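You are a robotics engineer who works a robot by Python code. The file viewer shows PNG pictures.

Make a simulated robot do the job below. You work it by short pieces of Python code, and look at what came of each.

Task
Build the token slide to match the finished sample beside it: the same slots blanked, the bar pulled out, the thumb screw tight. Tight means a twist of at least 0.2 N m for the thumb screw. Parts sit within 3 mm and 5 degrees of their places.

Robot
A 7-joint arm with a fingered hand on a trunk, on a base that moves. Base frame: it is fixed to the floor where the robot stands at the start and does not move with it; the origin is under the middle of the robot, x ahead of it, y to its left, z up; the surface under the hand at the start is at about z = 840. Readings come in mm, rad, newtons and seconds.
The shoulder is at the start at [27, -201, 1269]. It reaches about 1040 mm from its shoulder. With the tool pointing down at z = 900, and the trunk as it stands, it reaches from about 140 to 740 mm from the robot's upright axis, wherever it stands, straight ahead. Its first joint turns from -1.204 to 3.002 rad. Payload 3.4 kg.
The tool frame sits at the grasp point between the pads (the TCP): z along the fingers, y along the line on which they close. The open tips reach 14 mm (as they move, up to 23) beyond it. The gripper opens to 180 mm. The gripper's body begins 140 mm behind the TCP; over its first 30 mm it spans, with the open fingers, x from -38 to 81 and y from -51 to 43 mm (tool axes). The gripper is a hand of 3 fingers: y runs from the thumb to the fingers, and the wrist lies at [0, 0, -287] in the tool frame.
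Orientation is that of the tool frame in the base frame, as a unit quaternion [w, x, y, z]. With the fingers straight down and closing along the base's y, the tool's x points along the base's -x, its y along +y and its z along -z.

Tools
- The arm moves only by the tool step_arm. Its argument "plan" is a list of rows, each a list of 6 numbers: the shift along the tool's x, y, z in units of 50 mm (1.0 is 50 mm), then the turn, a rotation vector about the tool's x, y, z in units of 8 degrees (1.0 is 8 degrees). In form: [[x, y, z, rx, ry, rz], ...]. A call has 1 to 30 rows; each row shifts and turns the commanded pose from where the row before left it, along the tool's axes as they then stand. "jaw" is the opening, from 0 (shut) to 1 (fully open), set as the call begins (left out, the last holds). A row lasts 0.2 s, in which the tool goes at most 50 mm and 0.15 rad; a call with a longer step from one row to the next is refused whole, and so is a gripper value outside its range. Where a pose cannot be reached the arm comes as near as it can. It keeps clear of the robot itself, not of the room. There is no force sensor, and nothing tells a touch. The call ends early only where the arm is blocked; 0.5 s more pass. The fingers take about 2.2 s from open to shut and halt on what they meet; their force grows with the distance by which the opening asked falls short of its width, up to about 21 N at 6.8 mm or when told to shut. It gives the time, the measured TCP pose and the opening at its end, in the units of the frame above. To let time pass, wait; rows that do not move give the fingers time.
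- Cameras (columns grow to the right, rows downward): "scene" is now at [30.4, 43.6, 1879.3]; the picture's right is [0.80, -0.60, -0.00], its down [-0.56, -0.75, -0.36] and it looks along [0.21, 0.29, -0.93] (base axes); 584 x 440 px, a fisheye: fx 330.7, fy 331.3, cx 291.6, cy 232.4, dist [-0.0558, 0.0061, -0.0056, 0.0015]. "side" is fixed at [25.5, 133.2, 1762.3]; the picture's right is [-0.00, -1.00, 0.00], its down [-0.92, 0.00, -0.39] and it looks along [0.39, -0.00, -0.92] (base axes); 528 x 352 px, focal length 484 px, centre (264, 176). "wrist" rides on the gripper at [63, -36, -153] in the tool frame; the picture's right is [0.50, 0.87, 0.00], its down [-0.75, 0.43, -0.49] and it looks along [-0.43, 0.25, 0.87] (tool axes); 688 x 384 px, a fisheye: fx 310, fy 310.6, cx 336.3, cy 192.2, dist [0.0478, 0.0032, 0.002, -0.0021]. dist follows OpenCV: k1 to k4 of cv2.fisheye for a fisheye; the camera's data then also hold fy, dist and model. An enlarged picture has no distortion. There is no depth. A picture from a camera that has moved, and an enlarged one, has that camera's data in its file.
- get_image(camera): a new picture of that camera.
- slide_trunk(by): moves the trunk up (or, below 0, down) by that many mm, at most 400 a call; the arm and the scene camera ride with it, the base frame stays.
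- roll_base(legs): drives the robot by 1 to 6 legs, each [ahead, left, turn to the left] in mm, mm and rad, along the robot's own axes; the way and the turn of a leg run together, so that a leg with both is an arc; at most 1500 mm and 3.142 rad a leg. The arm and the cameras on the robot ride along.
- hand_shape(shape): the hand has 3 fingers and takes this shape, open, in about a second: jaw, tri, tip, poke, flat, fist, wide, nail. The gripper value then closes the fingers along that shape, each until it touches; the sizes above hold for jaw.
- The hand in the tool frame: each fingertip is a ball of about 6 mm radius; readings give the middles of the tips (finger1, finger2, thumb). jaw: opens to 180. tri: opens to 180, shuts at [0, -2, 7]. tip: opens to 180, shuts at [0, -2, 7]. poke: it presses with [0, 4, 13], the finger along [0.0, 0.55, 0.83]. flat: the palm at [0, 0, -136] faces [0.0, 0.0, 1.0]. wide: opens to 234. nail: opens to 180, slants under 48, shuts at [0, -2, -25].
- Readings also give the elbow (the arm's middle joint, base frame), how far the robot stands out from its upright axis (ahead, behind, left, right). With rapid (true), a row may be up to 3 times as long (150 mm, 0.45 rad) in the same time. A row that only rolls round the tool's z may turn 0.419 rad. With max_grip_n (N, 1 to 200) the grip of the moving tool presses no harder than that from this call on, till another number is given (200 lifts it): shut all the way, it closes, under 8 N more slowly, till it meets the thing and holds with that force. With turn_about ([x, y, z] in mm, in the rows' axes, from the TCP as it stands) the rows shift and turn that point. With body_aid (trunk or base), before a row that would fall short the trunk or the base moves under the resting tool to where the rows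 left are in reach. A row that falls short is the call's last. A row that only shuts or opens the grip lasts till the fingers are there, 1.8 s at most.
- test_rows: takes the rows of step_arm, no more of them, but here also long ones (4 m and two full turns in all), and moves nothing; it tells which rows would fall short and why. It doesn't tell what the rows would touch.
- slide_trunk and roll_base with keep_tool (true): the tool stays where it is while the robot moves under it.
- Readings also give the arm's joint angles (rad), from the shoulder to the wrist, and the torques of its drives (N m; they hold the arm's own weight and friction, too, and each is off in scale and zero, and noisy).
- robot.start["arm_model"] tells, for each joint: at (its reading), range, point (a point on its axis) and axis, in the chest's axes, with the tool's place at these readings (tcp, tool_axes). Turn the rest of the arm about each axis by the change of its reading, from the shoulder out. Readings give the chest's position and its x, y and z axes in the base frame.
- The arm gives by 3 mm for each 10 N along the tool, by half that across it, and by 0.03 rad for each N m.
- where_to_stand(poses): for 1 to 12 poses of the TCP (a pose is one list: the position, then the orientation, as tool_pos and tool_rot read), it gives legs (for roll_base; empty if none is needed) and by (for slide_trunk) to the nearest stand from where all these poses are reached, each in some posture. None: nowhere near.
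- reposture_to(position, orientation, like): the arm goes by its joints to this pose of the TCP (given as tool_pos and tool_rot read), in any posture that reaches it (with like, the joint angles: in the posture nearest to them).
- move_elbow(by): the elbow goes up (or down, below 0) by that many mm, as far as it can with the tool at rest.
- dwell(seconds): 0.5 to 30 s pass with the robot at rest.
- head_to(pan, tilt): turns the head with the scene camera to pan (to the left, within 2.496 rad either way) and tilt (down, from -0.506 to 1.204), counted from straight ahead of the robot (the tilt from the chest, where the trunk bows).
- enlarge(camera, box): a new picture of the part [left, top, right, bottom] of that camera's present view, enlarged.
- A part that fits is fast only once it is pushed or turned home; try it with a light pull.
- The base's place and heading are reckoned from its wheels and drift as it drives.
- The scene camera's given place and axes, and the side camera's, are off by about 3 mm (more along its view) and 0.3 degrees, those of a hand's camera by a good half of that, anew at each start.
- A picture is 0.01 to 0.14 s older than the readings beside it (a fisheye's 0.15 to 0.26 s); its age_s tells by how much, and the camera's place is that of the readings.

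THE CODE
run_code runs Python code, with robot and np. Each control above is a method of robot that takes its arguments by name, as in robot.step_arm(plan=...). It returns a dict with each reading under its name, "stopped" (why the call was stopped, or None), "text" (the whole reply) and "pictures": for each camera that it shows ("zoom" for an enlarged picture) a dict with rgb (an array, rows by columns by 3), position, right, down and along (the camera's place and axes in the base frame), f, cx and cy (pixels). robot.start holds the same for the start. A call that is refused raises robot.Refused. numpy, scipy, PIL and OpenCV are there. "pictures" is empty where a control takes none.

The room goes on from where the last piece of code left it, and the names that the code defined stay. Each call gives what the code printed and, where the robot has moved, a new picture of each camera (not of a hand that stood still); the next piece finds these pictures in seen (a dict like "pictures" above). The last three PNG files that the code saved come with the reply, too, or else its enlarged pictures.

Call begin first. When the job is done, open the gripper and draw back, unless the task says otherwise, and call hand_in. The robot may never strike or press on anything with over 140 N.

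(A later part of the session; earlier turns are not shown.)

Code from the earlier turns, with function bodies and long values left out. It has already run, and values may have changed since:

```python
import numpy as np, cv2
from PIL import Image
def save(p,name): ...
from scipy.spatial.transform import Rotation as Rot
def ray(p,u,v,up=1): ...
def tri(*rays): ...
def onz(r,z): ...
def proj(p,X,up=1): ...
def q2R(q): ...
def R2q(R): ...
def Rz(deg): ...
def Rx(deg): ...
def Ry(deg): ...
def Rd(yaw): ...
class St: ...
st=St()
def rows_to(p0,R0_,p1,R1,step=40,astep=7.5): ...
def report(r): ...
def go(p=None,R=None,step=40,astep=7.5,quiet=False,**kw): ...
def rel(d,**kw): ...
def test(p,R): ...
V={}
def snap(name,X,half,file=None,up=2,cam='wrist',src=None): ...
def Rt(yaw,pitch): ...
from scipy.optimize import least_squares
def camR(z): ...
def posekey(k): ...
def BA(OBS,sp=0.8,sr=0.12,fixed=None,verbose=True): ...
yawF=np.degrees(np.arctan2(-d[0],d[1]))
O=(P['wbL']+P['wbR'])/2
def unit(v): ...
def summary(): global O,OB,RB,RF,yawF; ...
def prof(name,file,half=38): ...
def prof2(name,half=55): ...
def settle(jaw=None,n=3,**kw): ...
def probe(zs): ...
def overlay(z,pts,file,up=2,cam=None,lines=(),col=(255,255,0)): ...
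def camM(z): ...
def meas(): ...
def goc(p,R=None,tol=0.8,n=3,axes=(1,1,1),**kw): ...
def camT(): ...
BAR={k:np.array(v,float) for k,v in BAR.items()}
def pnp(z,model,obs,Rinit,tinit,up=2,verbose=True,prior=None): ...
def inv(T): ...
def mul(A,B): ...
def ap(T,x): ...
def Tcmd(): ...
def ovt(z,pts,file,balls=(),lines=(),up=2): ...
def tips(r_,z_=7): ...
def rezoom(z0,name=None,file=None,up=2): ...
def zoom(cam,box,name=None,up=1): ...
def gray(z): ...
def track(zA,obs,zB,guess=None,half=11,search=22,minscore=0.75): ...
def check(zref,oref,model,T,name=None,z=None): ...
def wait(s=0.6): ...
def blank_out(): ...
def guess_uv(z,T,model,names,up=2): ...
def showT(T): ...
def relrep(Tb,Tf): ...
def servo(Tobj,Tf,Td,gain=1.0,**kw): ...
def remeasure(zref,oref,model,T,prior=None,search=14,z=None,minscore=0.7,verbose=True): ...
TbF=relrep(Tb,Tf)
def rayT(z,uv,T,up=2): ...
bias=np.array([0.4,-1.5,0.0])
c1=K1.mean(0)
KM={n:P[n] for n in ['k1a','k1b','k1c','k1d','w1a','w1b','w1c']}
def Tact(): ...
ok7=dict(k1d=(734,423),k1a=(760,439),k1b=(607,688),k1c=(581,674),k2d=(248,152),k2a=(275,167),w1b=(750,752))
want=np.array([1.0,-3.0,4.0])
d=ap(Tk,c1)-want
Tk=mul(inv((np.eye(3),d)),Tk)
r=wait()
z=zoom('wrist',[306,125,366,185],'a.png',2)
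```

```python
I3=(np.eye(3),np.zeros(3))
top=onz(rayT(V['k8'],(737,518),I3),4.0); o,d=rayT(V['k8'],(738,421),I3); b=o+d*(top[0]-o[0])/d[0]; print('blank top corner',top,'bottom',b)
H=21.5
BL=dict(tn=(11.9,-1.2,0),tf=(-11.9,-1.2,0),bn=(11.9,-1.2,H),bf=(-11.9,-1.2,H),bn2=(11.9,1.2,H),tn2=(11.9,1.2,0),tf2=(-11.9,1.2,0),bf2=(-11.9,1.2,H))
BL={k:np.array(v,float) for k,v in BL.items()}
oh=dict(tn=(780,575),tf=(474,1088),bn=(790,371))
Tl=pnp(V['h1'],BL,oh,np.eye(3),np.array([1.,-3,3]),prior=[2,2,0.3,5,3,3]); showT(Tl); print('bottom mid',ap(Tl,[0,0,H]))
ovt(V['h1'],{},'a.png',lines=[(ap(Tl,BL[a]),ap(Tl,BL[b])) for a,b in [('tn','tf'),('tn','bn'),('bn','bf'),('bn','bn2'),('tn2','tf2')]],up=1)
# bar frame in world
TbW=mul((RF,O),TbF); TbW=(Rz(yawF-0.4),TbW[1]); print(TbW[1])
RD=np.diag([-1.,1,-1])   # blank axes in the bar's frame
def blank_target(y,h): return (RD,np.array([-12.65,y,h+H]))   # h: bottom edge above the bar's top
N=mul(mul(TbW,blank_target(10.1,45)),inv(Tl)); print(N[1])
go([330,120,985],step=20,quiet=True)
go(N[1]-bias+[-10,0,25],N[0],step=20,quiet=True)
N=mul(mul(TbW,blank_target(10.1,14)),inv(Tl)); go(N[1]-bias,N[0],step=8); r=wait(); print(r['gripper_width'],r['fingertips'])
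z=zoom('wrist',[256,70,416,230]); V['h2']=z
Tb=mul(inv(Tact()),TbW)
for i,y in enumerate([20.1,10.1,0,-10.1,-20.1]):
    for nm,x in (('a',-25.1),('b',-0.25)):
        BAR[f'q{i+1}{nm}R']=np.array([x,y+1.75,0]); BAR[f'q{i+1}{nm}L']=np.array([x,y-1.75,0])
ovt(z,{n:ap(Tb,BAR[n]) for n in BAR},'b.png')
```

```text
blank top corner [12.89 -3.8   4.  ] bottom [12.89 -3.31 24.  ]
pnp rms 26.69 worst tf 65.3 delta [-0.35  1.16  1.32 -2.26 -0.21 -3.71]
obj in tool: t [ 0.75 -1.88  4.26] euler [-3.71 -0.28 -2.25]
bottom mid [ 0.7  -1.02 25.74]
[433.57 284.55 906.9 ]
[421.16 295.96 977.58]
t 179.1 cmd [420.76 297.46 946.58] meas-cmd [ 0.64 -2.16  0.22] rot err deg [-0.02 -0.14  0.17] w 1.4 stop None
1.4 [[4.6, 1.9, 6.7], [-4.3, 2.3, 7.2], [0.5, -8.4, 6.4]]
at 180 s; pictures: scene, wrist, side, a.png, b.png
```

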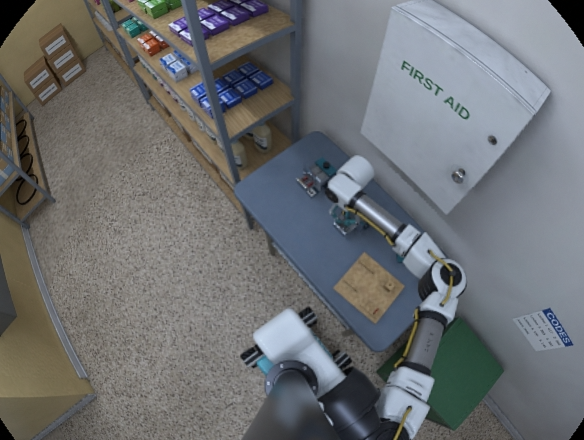

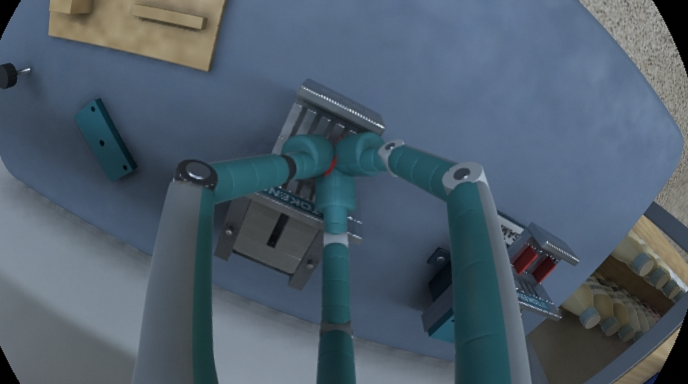

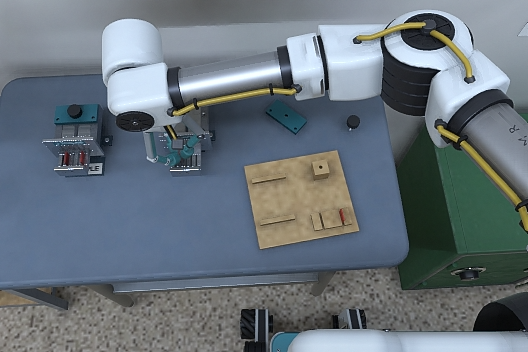

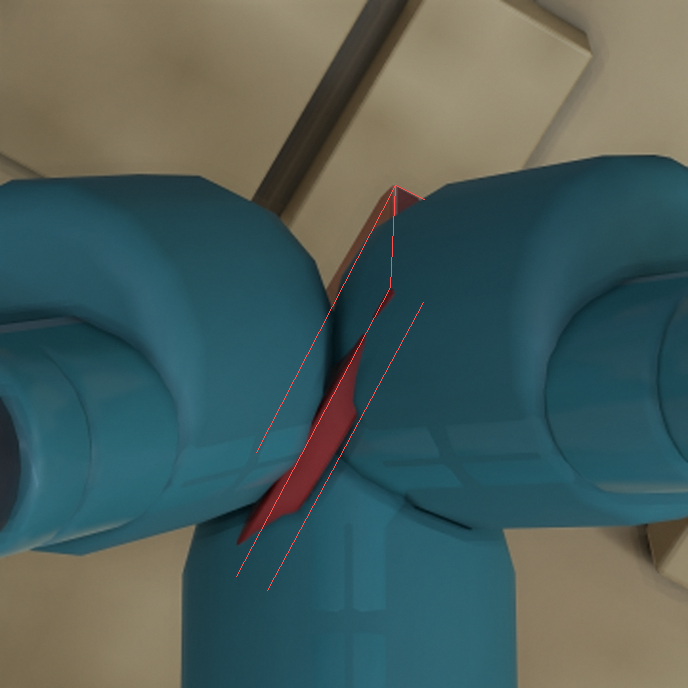

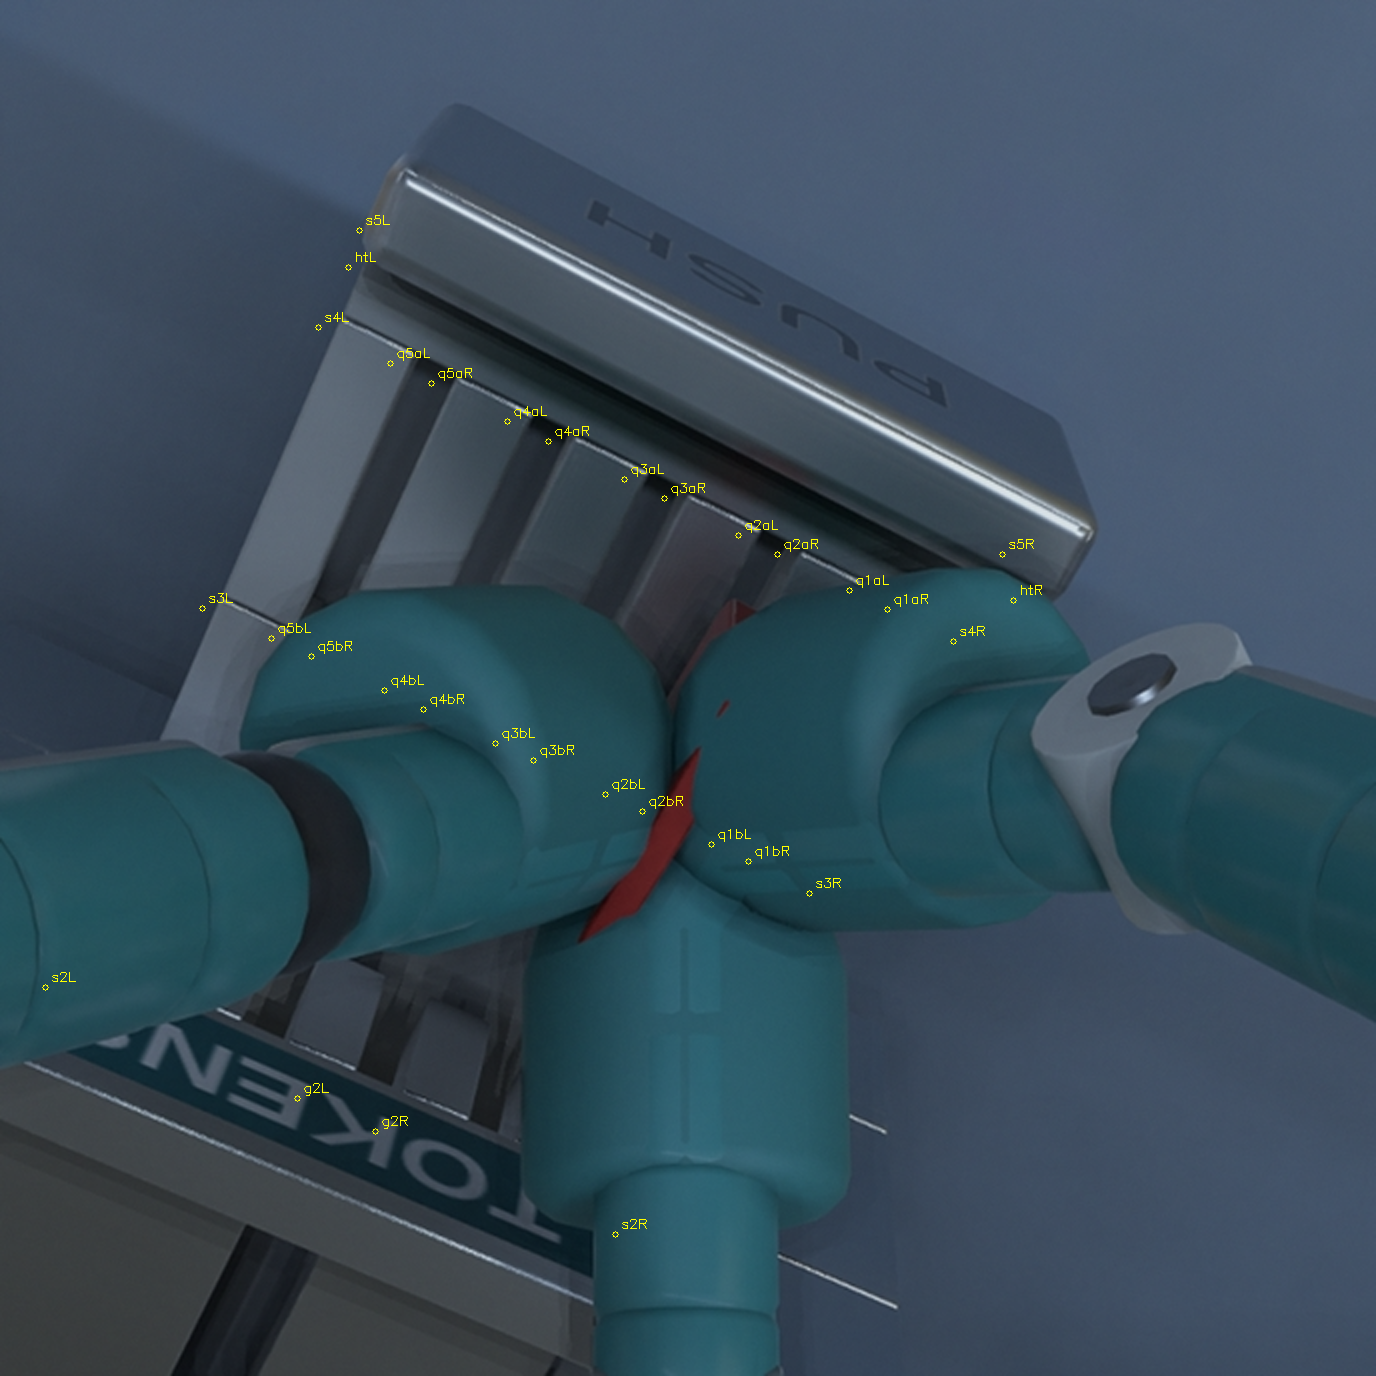

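```python
for uv in [(780,575),(474,1088),(713,830),(598,1018)]: print(onz(rayT(V['h1'],uv,I3),3.0))
for uv in [(790,371),(653,580),(838,398)]: print(onz(rayT(V['h1'],uv,I3),24.5))
def fitblank(z,pts,lines,T0,ztop=3.0):
    Rc,tc=camT(); zz=dict(z); zz.update(right=Rc[:,0],down=Rc[:,1],along=Rc[:,2],position=tc)
    def pose(x): return Rot.from_rotvec(np.radians(x[3:])).as_matrix(),x[:3]
    def f(x):
        T=pose(x); e=[]
        for n,uv in pts.items(): e+=list(proj(zz,ap(T,BL[n]),2)-uv)
        for (a,b),uvs in lines:
            A=proj(zz,ap(T,BL[a]),2);B=proj(zz,ap(T,BL[b]),2);d=unit(B-A)
            for uv in uvs: e.append(d[0]*(uv[1]-A[1])-d[1]*(uv[0]-A[0]))
        return np.r_[np.array(e)/2,(x[2]-ztop)/0.4,x[3:]/5]
    s=least_squares(f,np.r_[T0[1],0,0,0]); print('res',s.fun*2); return pose(s.x)
Tl=fitblank(V['h1'],dict(tn=(780,573),bn=(790,370)),[(('tn','tf'),[(474,1086)]),(('tn2','tf2'),[(713,830),(598,1018)]),(('bn','bf'),[(653,580)])],Tl); showT(Tl); print('bottom mid',ap(Tl,[0,0,H]))
print(guess_uv(V['h2'],Tl,BL,['tn','bn']))
oh2=dict(s4L=(342,319),s3L=(224,600),q5aL=(415,356),q5aR=(456,378),q4aL=(532,416),q4aR=(572,437),q3aL=(648,476),q3aR=(687,496),q2aL=(762,534),q2aR=(801,553))
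Tb=pnp(V['h2'],BAR,oh2,*Tb,prior=[3,3,1,.3,.3,.4])
def blankrep(Tl,Tb):
    T=mul(inv(Tb),Tl); print('blank bottom in bar: near',ap(T,[11.9,0,H]),'far',ap(T,[-11.9,0,H]),'top mid',T[1])
blankrep(Tl,Tb)
```

```text
[12.96 -4.13  3.  ]
[-8.37 -3.76  3.  ]
[ 4.06 -1.49  3.  ]
[-3.93 -1.39  3.  ]
[12.85 -3.24 24.5 ]
[ 3.4  -3.55 24.5 ]
[12.84 -1.22 24.5 ]
res [ 2.79  1.63 -4.6  -2.67 -0.38 -1.39 -1.64  5.47 -0.29 -0.64 -0.14 -0.24]
obj in tool: t [ 1.11 -2.72  2.94] euler [-0.58 -0.36 -1.59]
bottom mid [ 0.99 -2.13 24.43]
{'tn': (np.float64(734.6395679630268), np.float64(698.2361103416893)), 'bn': (np.float64(735.9136965651504), np.float64(597.3611075086562))}
pnp rms 0.68 worst s4L 1.6 delta [ 1.38  1.43 -0.42 -0.14  0.12  0.61]
blank bottom in bar: near [-23.81   8.21  14.9 ] far [-0.03  7.17 15.02] top mid [-12.02   8.    36.46]
at 180 s; pictures: none, as the robot has not moved
```

```python
Tb=servo(Tl,Tb,blank_target(10.1,3.0),step=4); wait()
Tb,z,o=remeasure(V['h2'],oh2,BAR,Tb,prior=[2,2,.7,.2,.2,.3]); blankrep(Tl,Tb)
zz=zoom('wrist',[310,110,370,170]); V['h3']=zz
def slotlines(T,i): return [(ap(T,BAR[f'q{i}{a}']),ap(T,BAR[f'q{i}{b}'])) for a,b in [('aL','aR'),('aL','bL'),('aR','bR')]]
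def blanklines(T): return [(ap(T,BL[a]),ap(T,BL[b])) for a,b in [('bn','bf'),('bn','bn2'),('bn2','bf2')]]
ovt(zz,{},'a.png',lines=slotlines(Tb,2)+blanklines(Tl))
```

```text
tracked 10 kept 10 of 10 pnp rms 0.96 worst q2aR 1.7 delta [-1.02 -0.84 -0.01  0.01 -0.01 -0.14]
blank bottom in bar: near [-25.51  10.96   2.97] far [-1.71 10.9   2.97] top mid [-13.61  10.92  24.47]
at 182 s; pictures: scene, wrist, side, a.png
```

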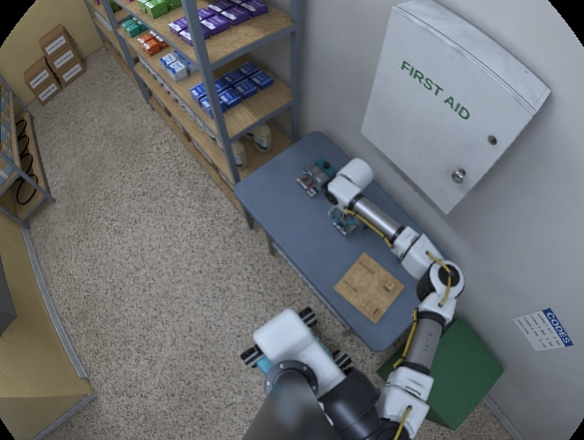

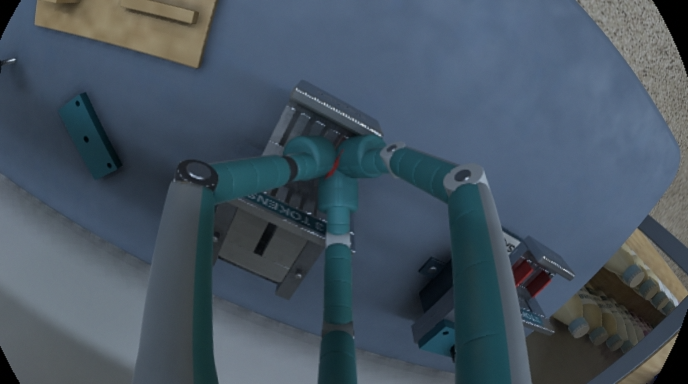

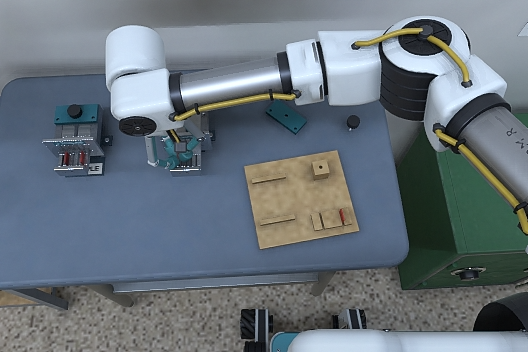

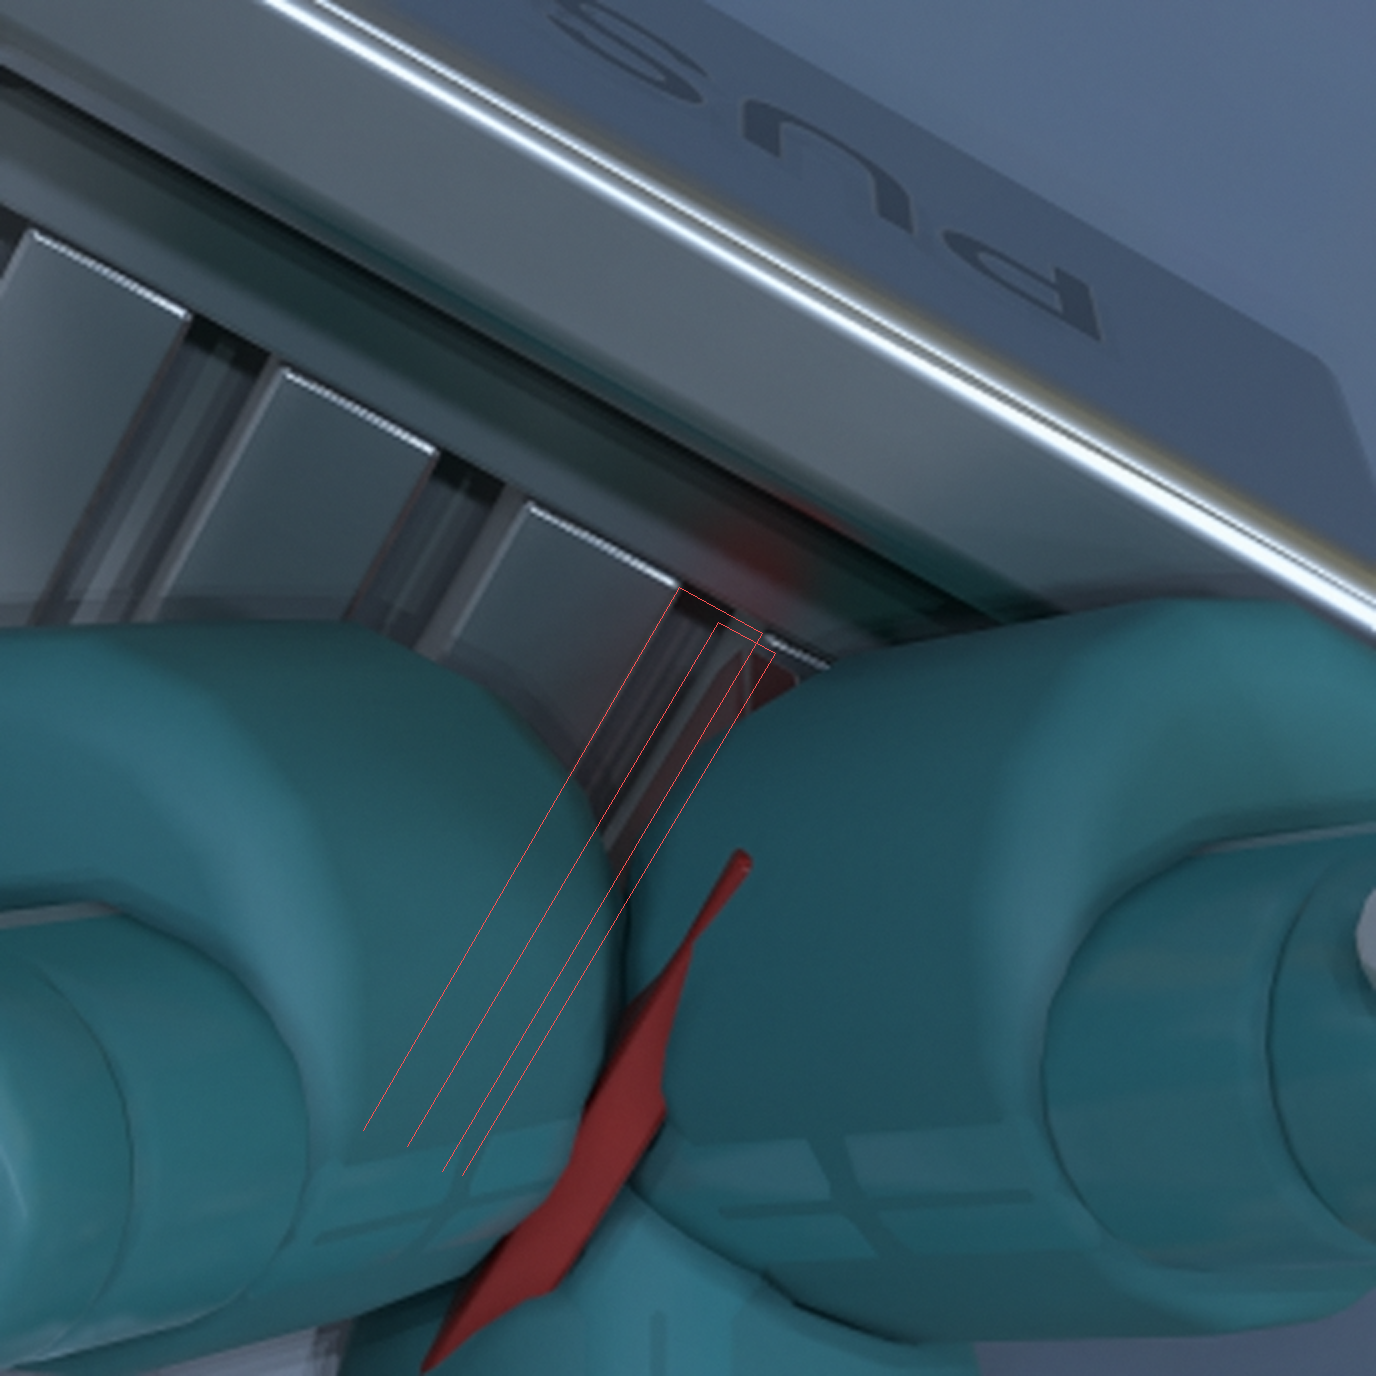

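```python
Tl=fitblank(V['h3'],dict(tn=(741,848),bn=(748,645)),[(('tn','tf'),[(424,1371)]),(('tn2','tf2'),[(665,1106),(553,1288)]),(('bn','bf'),[(606,850)])],Tl); showT(Tl); blankrep(Tl,Tb)
ims=[]
fp=dict(a=(742,856),b=(665,1106),c=(553,1288),d=(1047,1080),e=(305,1130),f=(748,648),g=(531,507),h=(189,316))
for i in range(6):
    r=wait(0.7) if i%2==0 else settle(None,3)
    z=rezoom(V['h3']); o=track(V['h3'],fp,z,half=16,search=25,minscore=0.6)
    print(i,r['gripper_width'],{n:tuple(np.round(np.array(o[n])-fp[n],0)) for n in o}.__repr__().replace('np.float64',''))
    ims.append(np.asarray(z['rgb'])[240:480,240:480].astype('uint8'))
Image.fromarray(np.vstack([np.hstack(ims[:3]),np.hstack(ims[3:])])).resize((1440,960),Image.BICUBIC).save('a.png')
```

```text
res [ 1.82  1.05 -6.47 -3.84 -3.59  1.62 -0.24  7.63  0.12 -0.62 -0.19 -0.06]
obj in tool: t [ 0.92 -1.66  3.02] euler [-0.14 -0.48 -1.55]
blank bottom in bar: near [-25.26  12.09   2.83] far [-1.46 11.85  2.89] top mid [-13.41  11.99  24.36]
0 2.1 {'a': ((0.0), (0.0)), 'b': ((0.0), (0.0)), 'c': ((0.0), (0.0)), 'd': ((0.0), (-0.0)), 'e': ((-0.0), (0.0)), 'f': ((0.0), (-1.0)), 'g': ((-0.0), (-1.0)), 'h': ((-0.0), (-1.0))}
1 2.1 {'a': ((0.0), (-0.0)), 'b': ((0.0), (-0.0)), 'c': ((-0.0), (-0.0)), 'd': ((-0.0), (-0.0)), 'e': ((-0.0), (-0.0)), 'f': ((1.0), (-1.0)), 'g': ((2.0), (-1.0)), 'h': ((2.0), (-1.0))}
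2 2.1 {'a': ((0.0), (0.0)), 'b': ((0.0), (-0.0)), 'c': ((-0.0), (-0.0)), 'd': ((0.0), (-0.0)), 'e': ((-0.0), (0.0)), 'f': ((0.0), (-1.0)), 'g': ((2.0), (-1.0)), 'h': ((2.0), (-1.0))}
3 2.1 {'a': ((0.0), (0.0)), 'b': ((0.0), (0.0)), 'c': ((0.0), (-0.0)), 'd': ((0.0), (-1.0)), 'e': ((-0.0), (0.0)), 'f': ((0.0), (-1.0)), 'g': ((-0.0), (-1.0)), 'h': ((-0.0), (-1.0))}
4 2.1 {'a': ((0.0), (0.0)), 'b': ((0.0), (0.0)), 'c': ((-0.0), (-0.0)), 'd': ((-0.0), (-1.0)), 'e': ((0.0), (0.0)), 'f': ((1.0), (-1.0)), 'g': ((0.0), (-1.0)), 'h': ((0.0), (-1.0))}
5 2.1 {'a': ((0.0), (0.0)), 'b': ((-0.0), (-0.0)), 'c': ((0.0), (0.0)), 'd': ((0.0), (-1.0)), 'e': ((-0.0), (1.0)), 'f': ((0.0), (-1.0)), 'g': ((2.0), (-0.0)), 'h': ((-0.0), (-1.0))}
at 186 s; pictures: scene, wrist, side, a.png
```

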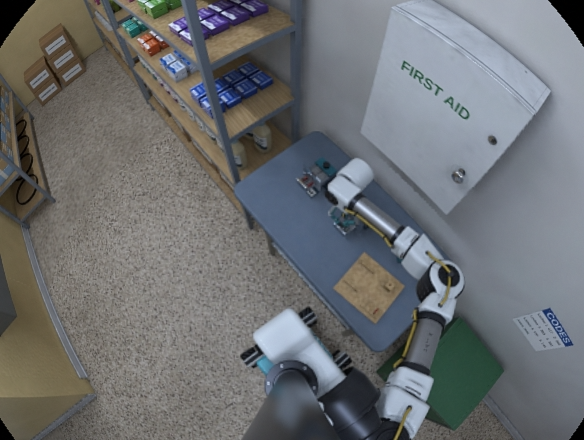

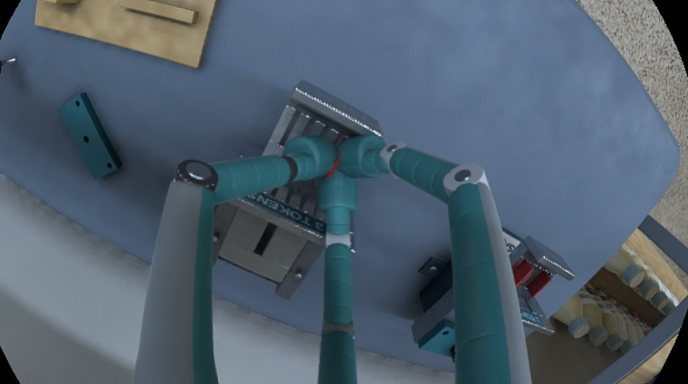

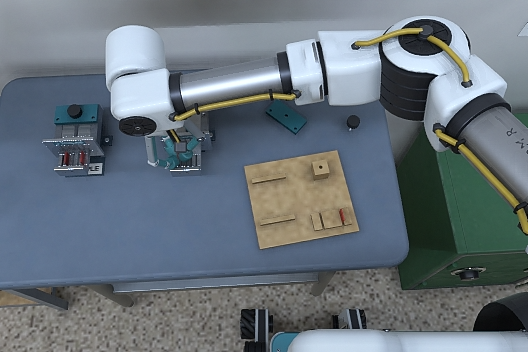

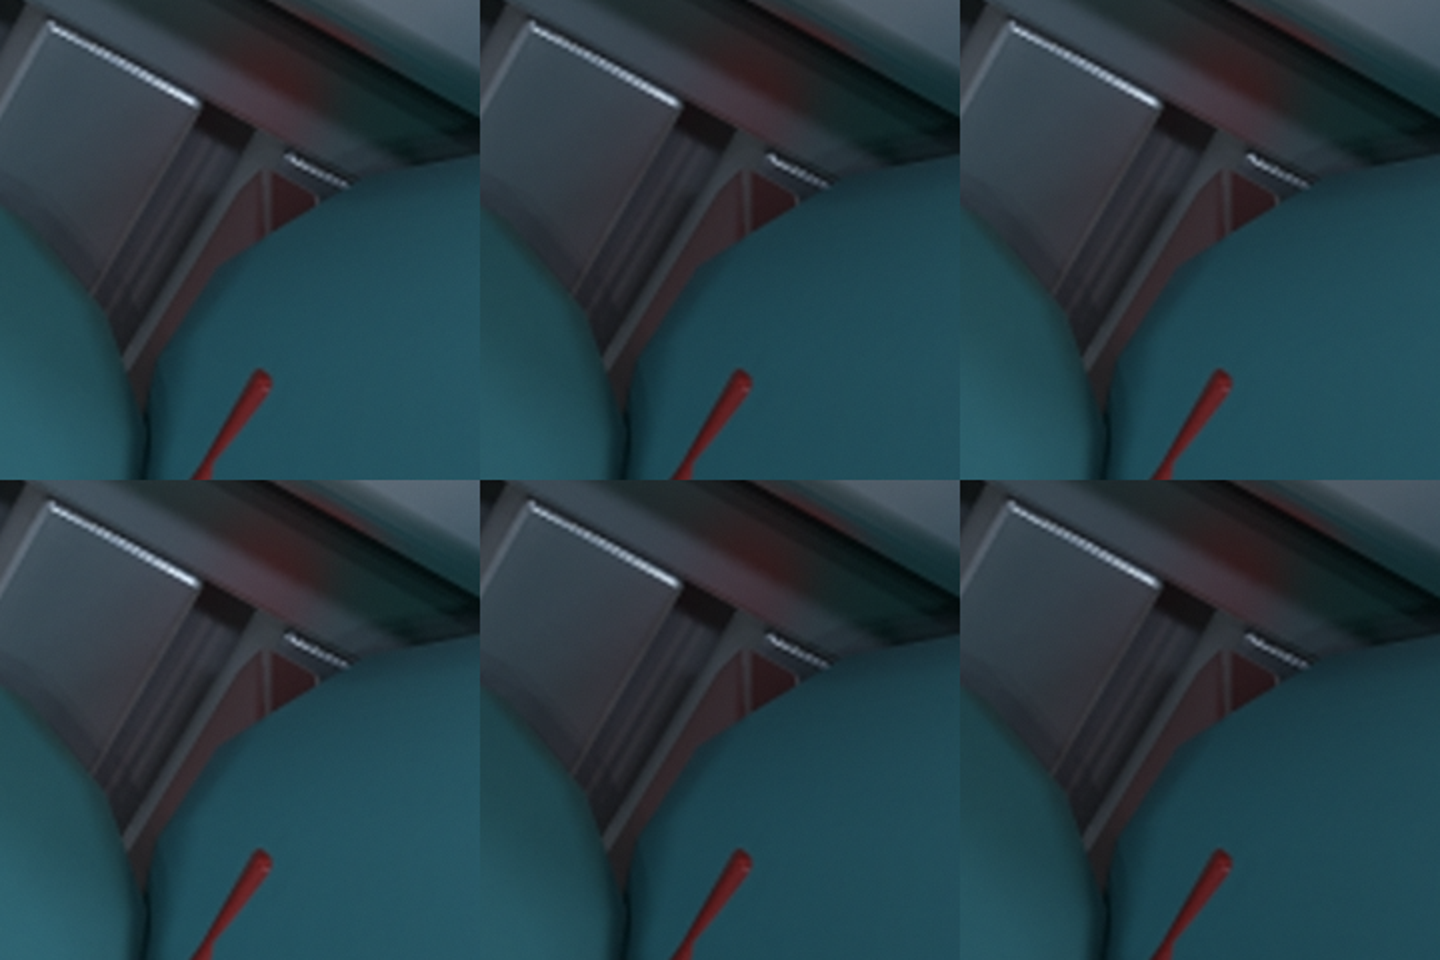

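```python
Tl0=Tl; fpb={k:fp[k] for k in 'abc'}
def blank_now(zref,fpb,Tl0):
    z=rezoom(zref); o=track(zref,fpb,z,half=16,search=30,minscore=0.6)
    d=np.array([onz(rayT(z,o[n],I3),3.0)-onz(rayT(zref,fpb[n],I3),3.0) for n in o]).mean(0)
    print('  blank shift',d,len(o)); return (Tl0[0],Tl0[1]+d),z
def bstep(y,h,gain=1.0):
    global Tb,Tl,zlast
    Tt=blank_target(y,h); 
    d=ap(Tb,ap(Tt,[0,0,H]))-ap(Tl,[0,0,H]); d[:2]*=gain
    go(st.p+st.R@d,step=3,quiet=True); Tb=(Tb[0],Tb[1]-d); r=wait(0.7)
    Tb,z,o=remeasure(zbar,obar,BAR,Tb,prior=[2,2,.7,.2,.2,.3],search=18)
    Tl,zlast=blank_now(zblank,fpb,Tl0); blankrep(Tl,Tb)
    return ap(inv(Tb),ap(Tl,[0,0,H]))-ap(Tt,[0,0,H])
zbar,obar,zblank=V['h2'],oh2,V['h3']
for i in range(5):
    e=bstep(10.1,2.5,0.8)
    if np.abs(e[:2]).max()<0.3: break
ovt(zlast,{},'a.png',lines=slotlines(Tb,2))
```

```text
tracked 10 kept 10 of 10 pnp rms 1.39 worst q2aR 3.5 delta [ 0.21 -0.04  0.22 -0.01  0.01 -0.02]
  blank shift [-0.  0.  0.] 3
blank bottom in bar: near [-24.48  10.64   2.68] far [-0.68 10.39  2.74] top mid [-12.63  10.54  24.21]
  tracked 10 kept 9 of 10 pnp rms 0.93 worst q3aL 1.8 delta [-0.31 -0.11 -0.83 -0.03  0.01  0.  ]
  blank shift [-0.  0.  0.] 3
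blank bottom in bar: near [-24.84  10.4    1.63] far [-1.05 10.15  1.69] top mid [-13.    10.31  23.16]
at 188 s; pictures: scene, wrist, side, a.png
```

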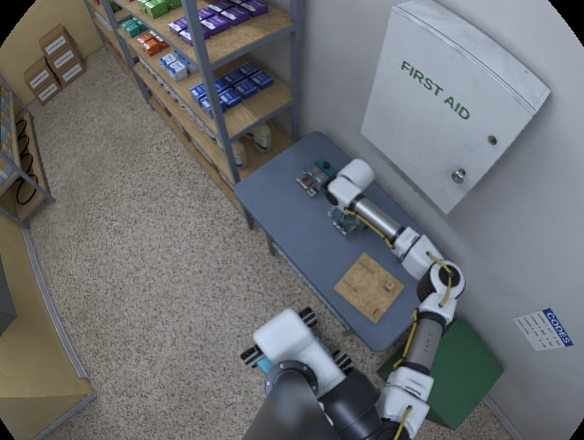

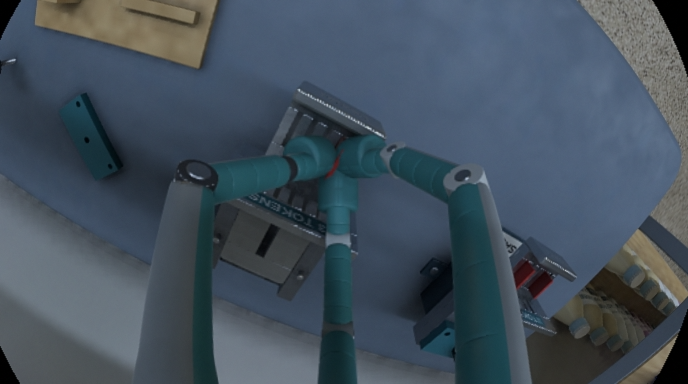

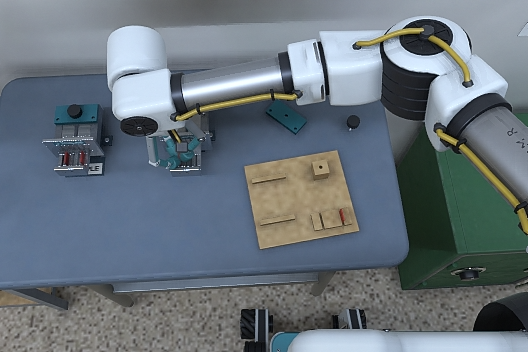

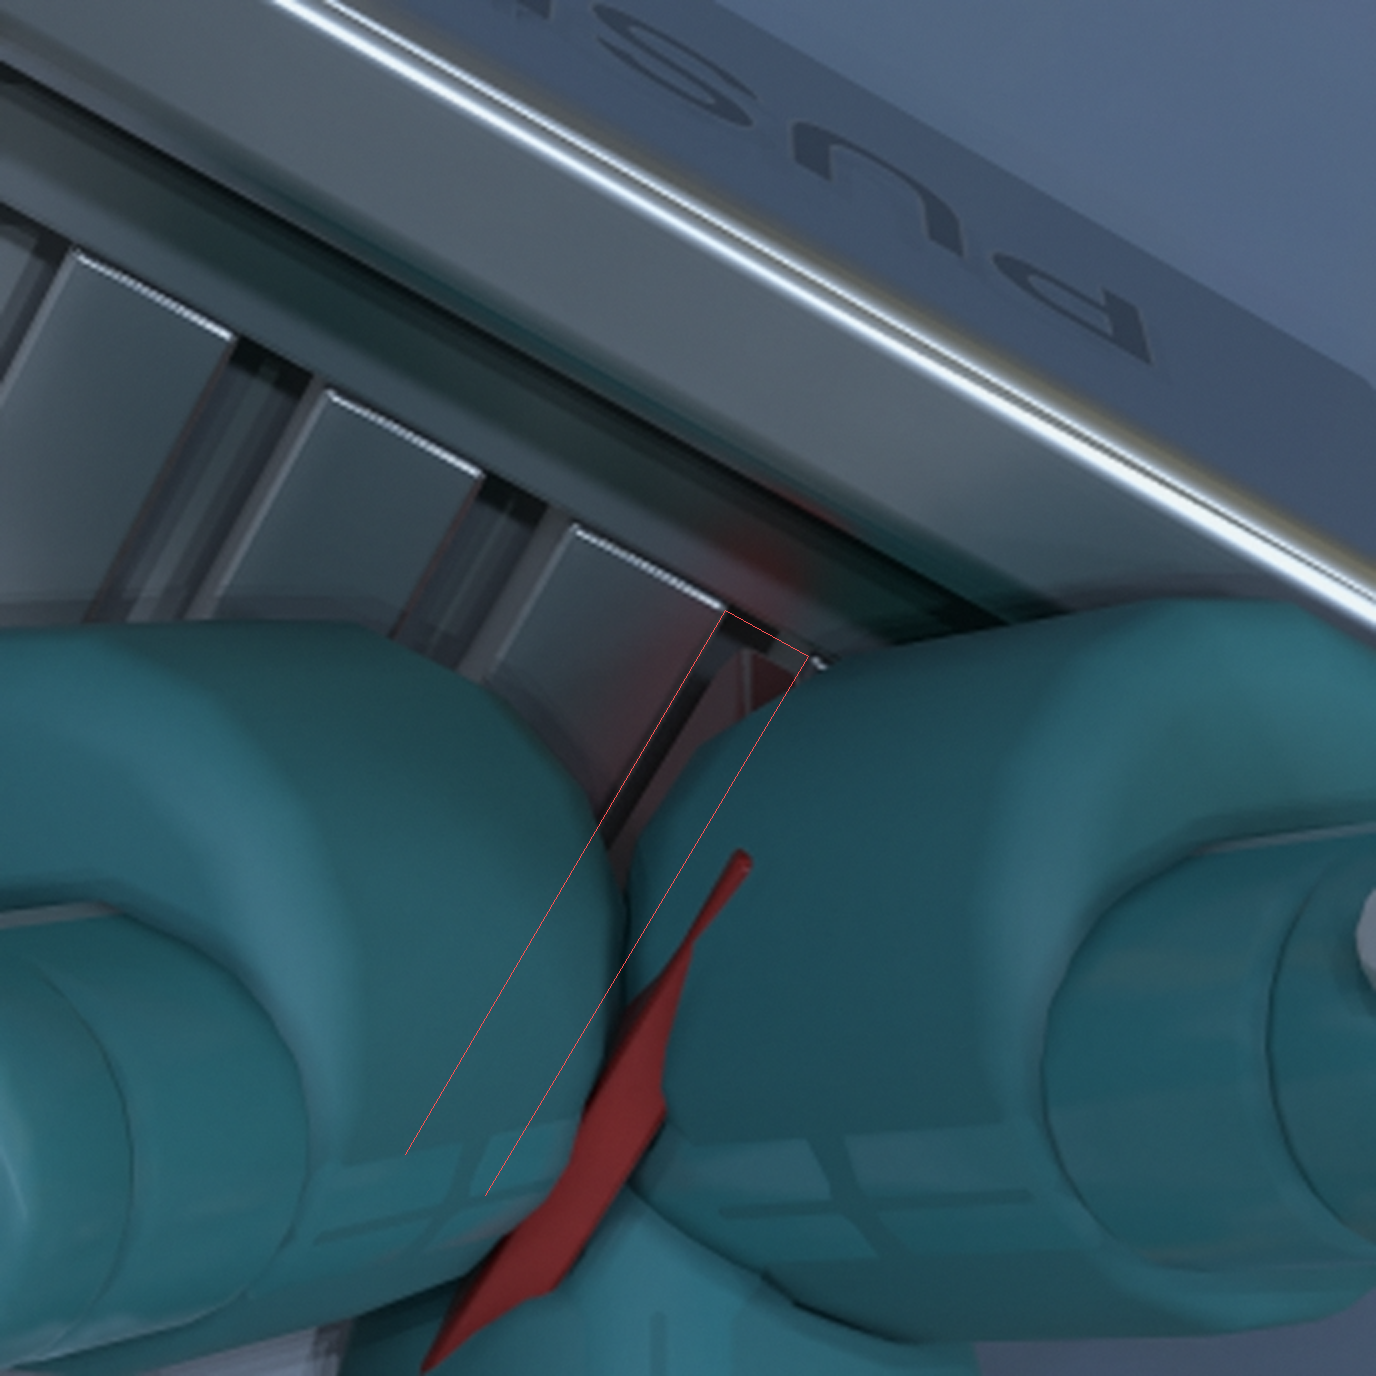

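```python
def bh(): return ap(inv(Tb),ap(Tl,[0,0,H]))[2]
for i in range(4):
    h0=bh(); ht=max(h0-2.6,-8.2); e=bstep(10.1,ht,0.6)
    print('   step',round(ht-h0,2),'got',round(bh()-h0,2))
    if bh()-ht>1.3 or ht<=-8.2: break
ovt(zlast,{},'a.png',lines=slotlines(Tb,2))
```

```text
tracked 10 kept 9 of 10 pnp rms 0.89 worst q3aR 1.9 delta [ 0.24  0.32 -0.08 -0.03  0.01 -0.  ]
  blank shift [0. 0. 0.] 3
blank bottom in bar: near [-24.44   9.94  -1.05] far [-0.64  9.69 -0.99] top mid [-12.6    9.86  20.48]
   step -2.6 got -2.68
  tracked 9 kept 8 of 10 pnp rms 0.84 worst q3aR 1.9 delta [0.69 0.44 3.8  0.02 0.   0.02]
  blank shift [-0.01  0.03  0.  ] 3
blank bottom in bar: near [-23.8    9.77   0.16] far [0.   9.53 0.23] top mid [-11.96   9.69  21.7 ]
   step -2.6 got 1.22
at 191 s; pictures: scene, wrist, side, a.png
```

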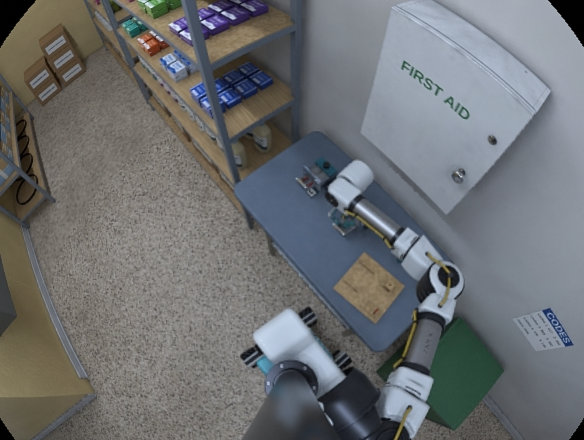

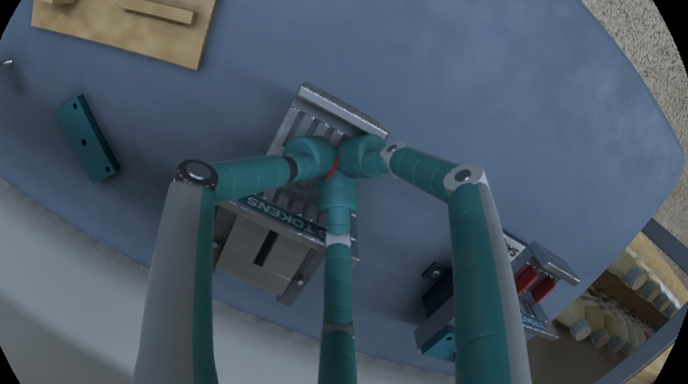

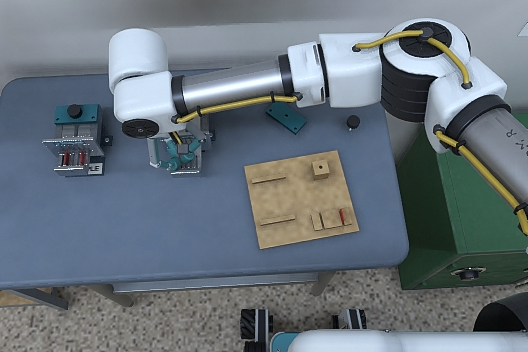

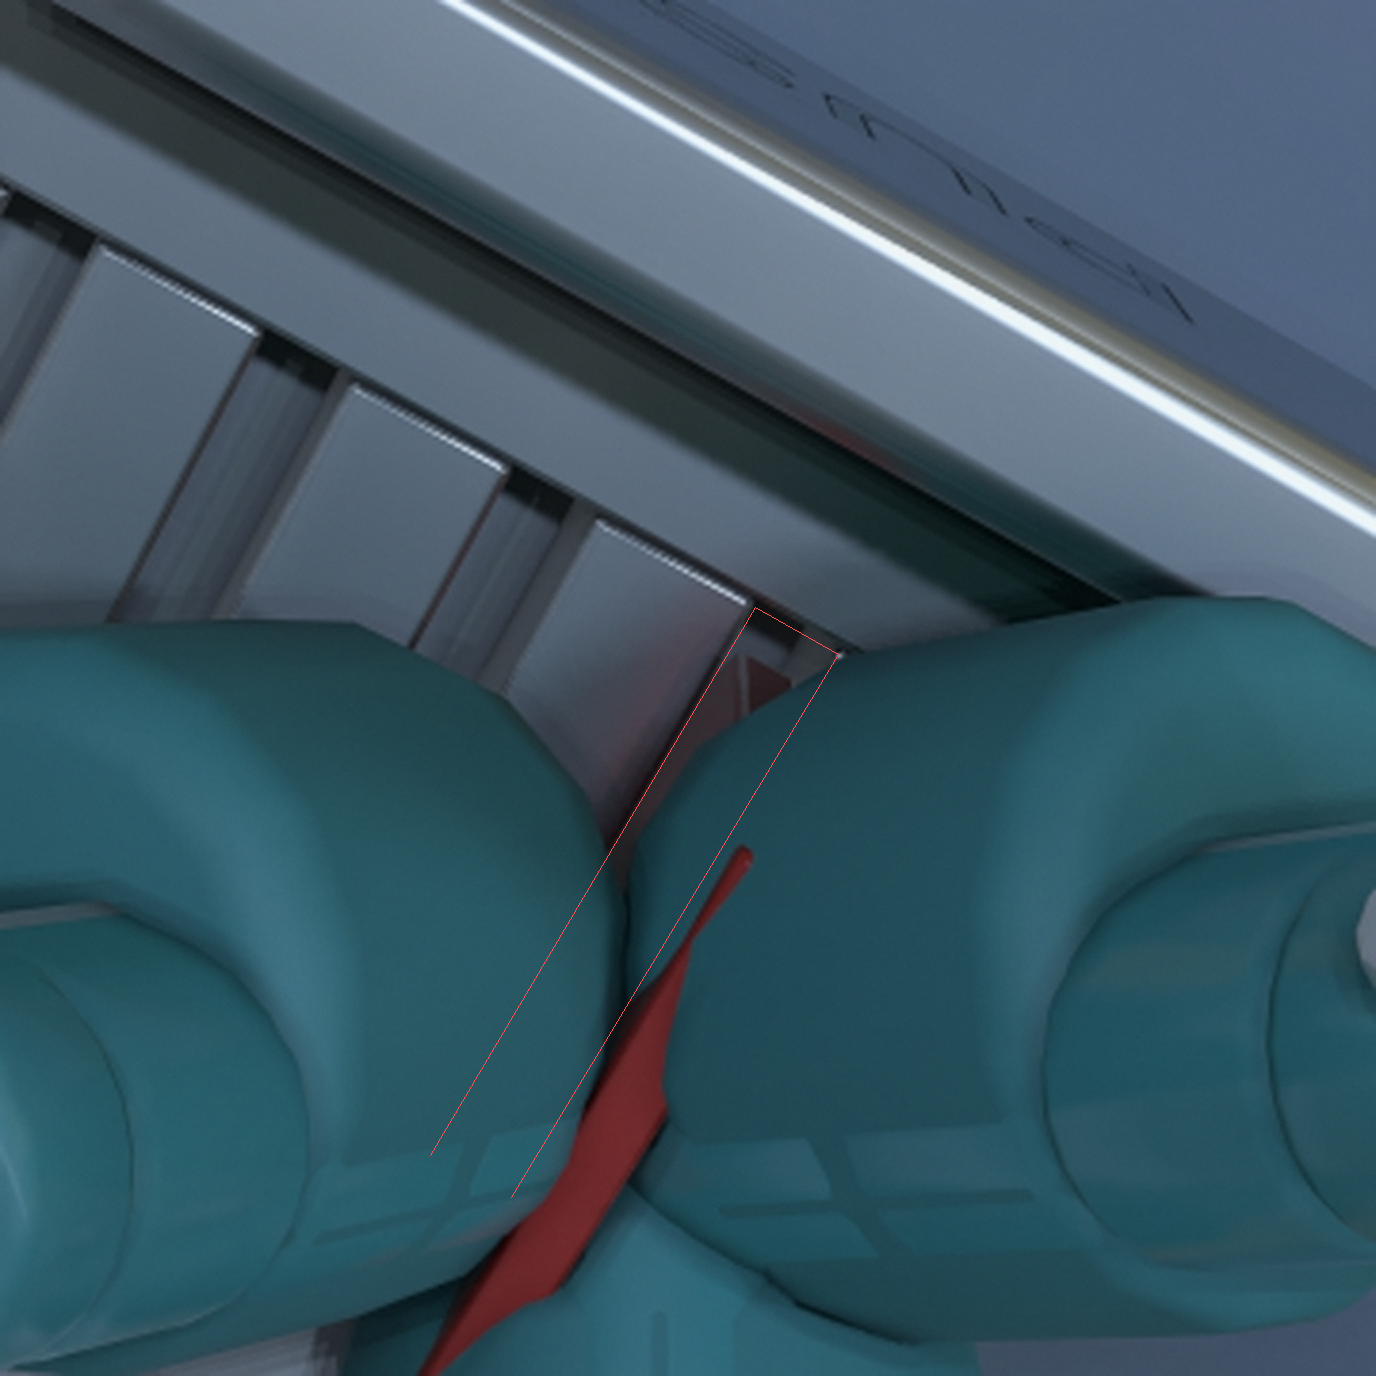

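```python
go(st.p+[0,0,6.5],step=3,quiet=True); wait(0.8)
Tb=(Tb[0],Tb[1]+[0,0,3])
Tb,z,o=remeasure(zbar,obar,BAR,Tb,prior=[2,2,2,.2,.2,.3],search=20)
Tl,zlast=blank_now(zblank,fpb,Tl0); blankrep(Tl,Tb)
xs=-13.25
def blank_target(y,h): return (RD,np.array([xs,y,h+H]))
for i in range(4):
    e=bstep(10.1,1.8,0.8)
    if np.abs(e[:2]).max()<0.25: break
ovt(zlast,{},'a.png',lines=slotlines(Tb,2))
ovt(z,{n:ap(Tb,BAR[n]) for n in obar},'b.png',up=1)
```

```text
tracked 10 kept 9 of 10 pnp rms 0.83 worst q3aR 1.7 delta [-0.9   0.67 -0.7  -0.04  0.01 -0.03]
  blank shift [0.   0.01 0.  ] 3
blank bottom in bar: near [-24.69   9.16   2.48] far [-0.89  8.91  2.54] top mid [-12.85   9.09  24.01]
  tracked 10 kept 9 of 10 pnp rms 0.92 worst q3aL 1.8 delta [ 0.28 -0.78 -0.13 -0.03  0.02 -0.03]
  blank shift [-0.  0.  0.] 3
blank bottom in bar: near [-24.76  10.79   1.6 ] far [-0.96 10.52  1.68] top mid [-12.93  10.72  23.14]
  tracked 10 kept 9 of 10 pnp rms 0.82 worst q3aR 1.8 delta [ 0.27  0.44  0.46 -0.04  0.02  0.02]
  blank shift [-0.  0.  0.] 3
blank bottom in bar: near [-24.81   9.92   2.21] far [-1.01  9.66  2.29] top mid [-12.99   9.87  23.75]
  tracked 10 kept 9 of 10 pnp rms 0.9 worst q3aL 2.0 delta [ 0.32 -0.36 -0.08 -0.02 -0.   -0.02]
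  blank shift [ 0.  0. -0.] 3
blank bottom in bar: near [-24.75  10.52   1.66] far [-0.95 10.26  1.74] top mid [-12.93  10.48  23.2 ]
  tracked 10 kept 9 of 10 pnp rms 0.82 worst q3aR 1.9 delta [-0.3   0.11  0.48 -0.04  0.02 -0.03]
  blank shift [-0.    0.01  0.  ] 3
blank bottom in bar: near [-25.36  10.2    2.22] far [-1.56  9.93  2.31] top mid [-13.54  10.17  23.77]
at 198 s; pictures: scene, wrist, side, a.png, b.png
```

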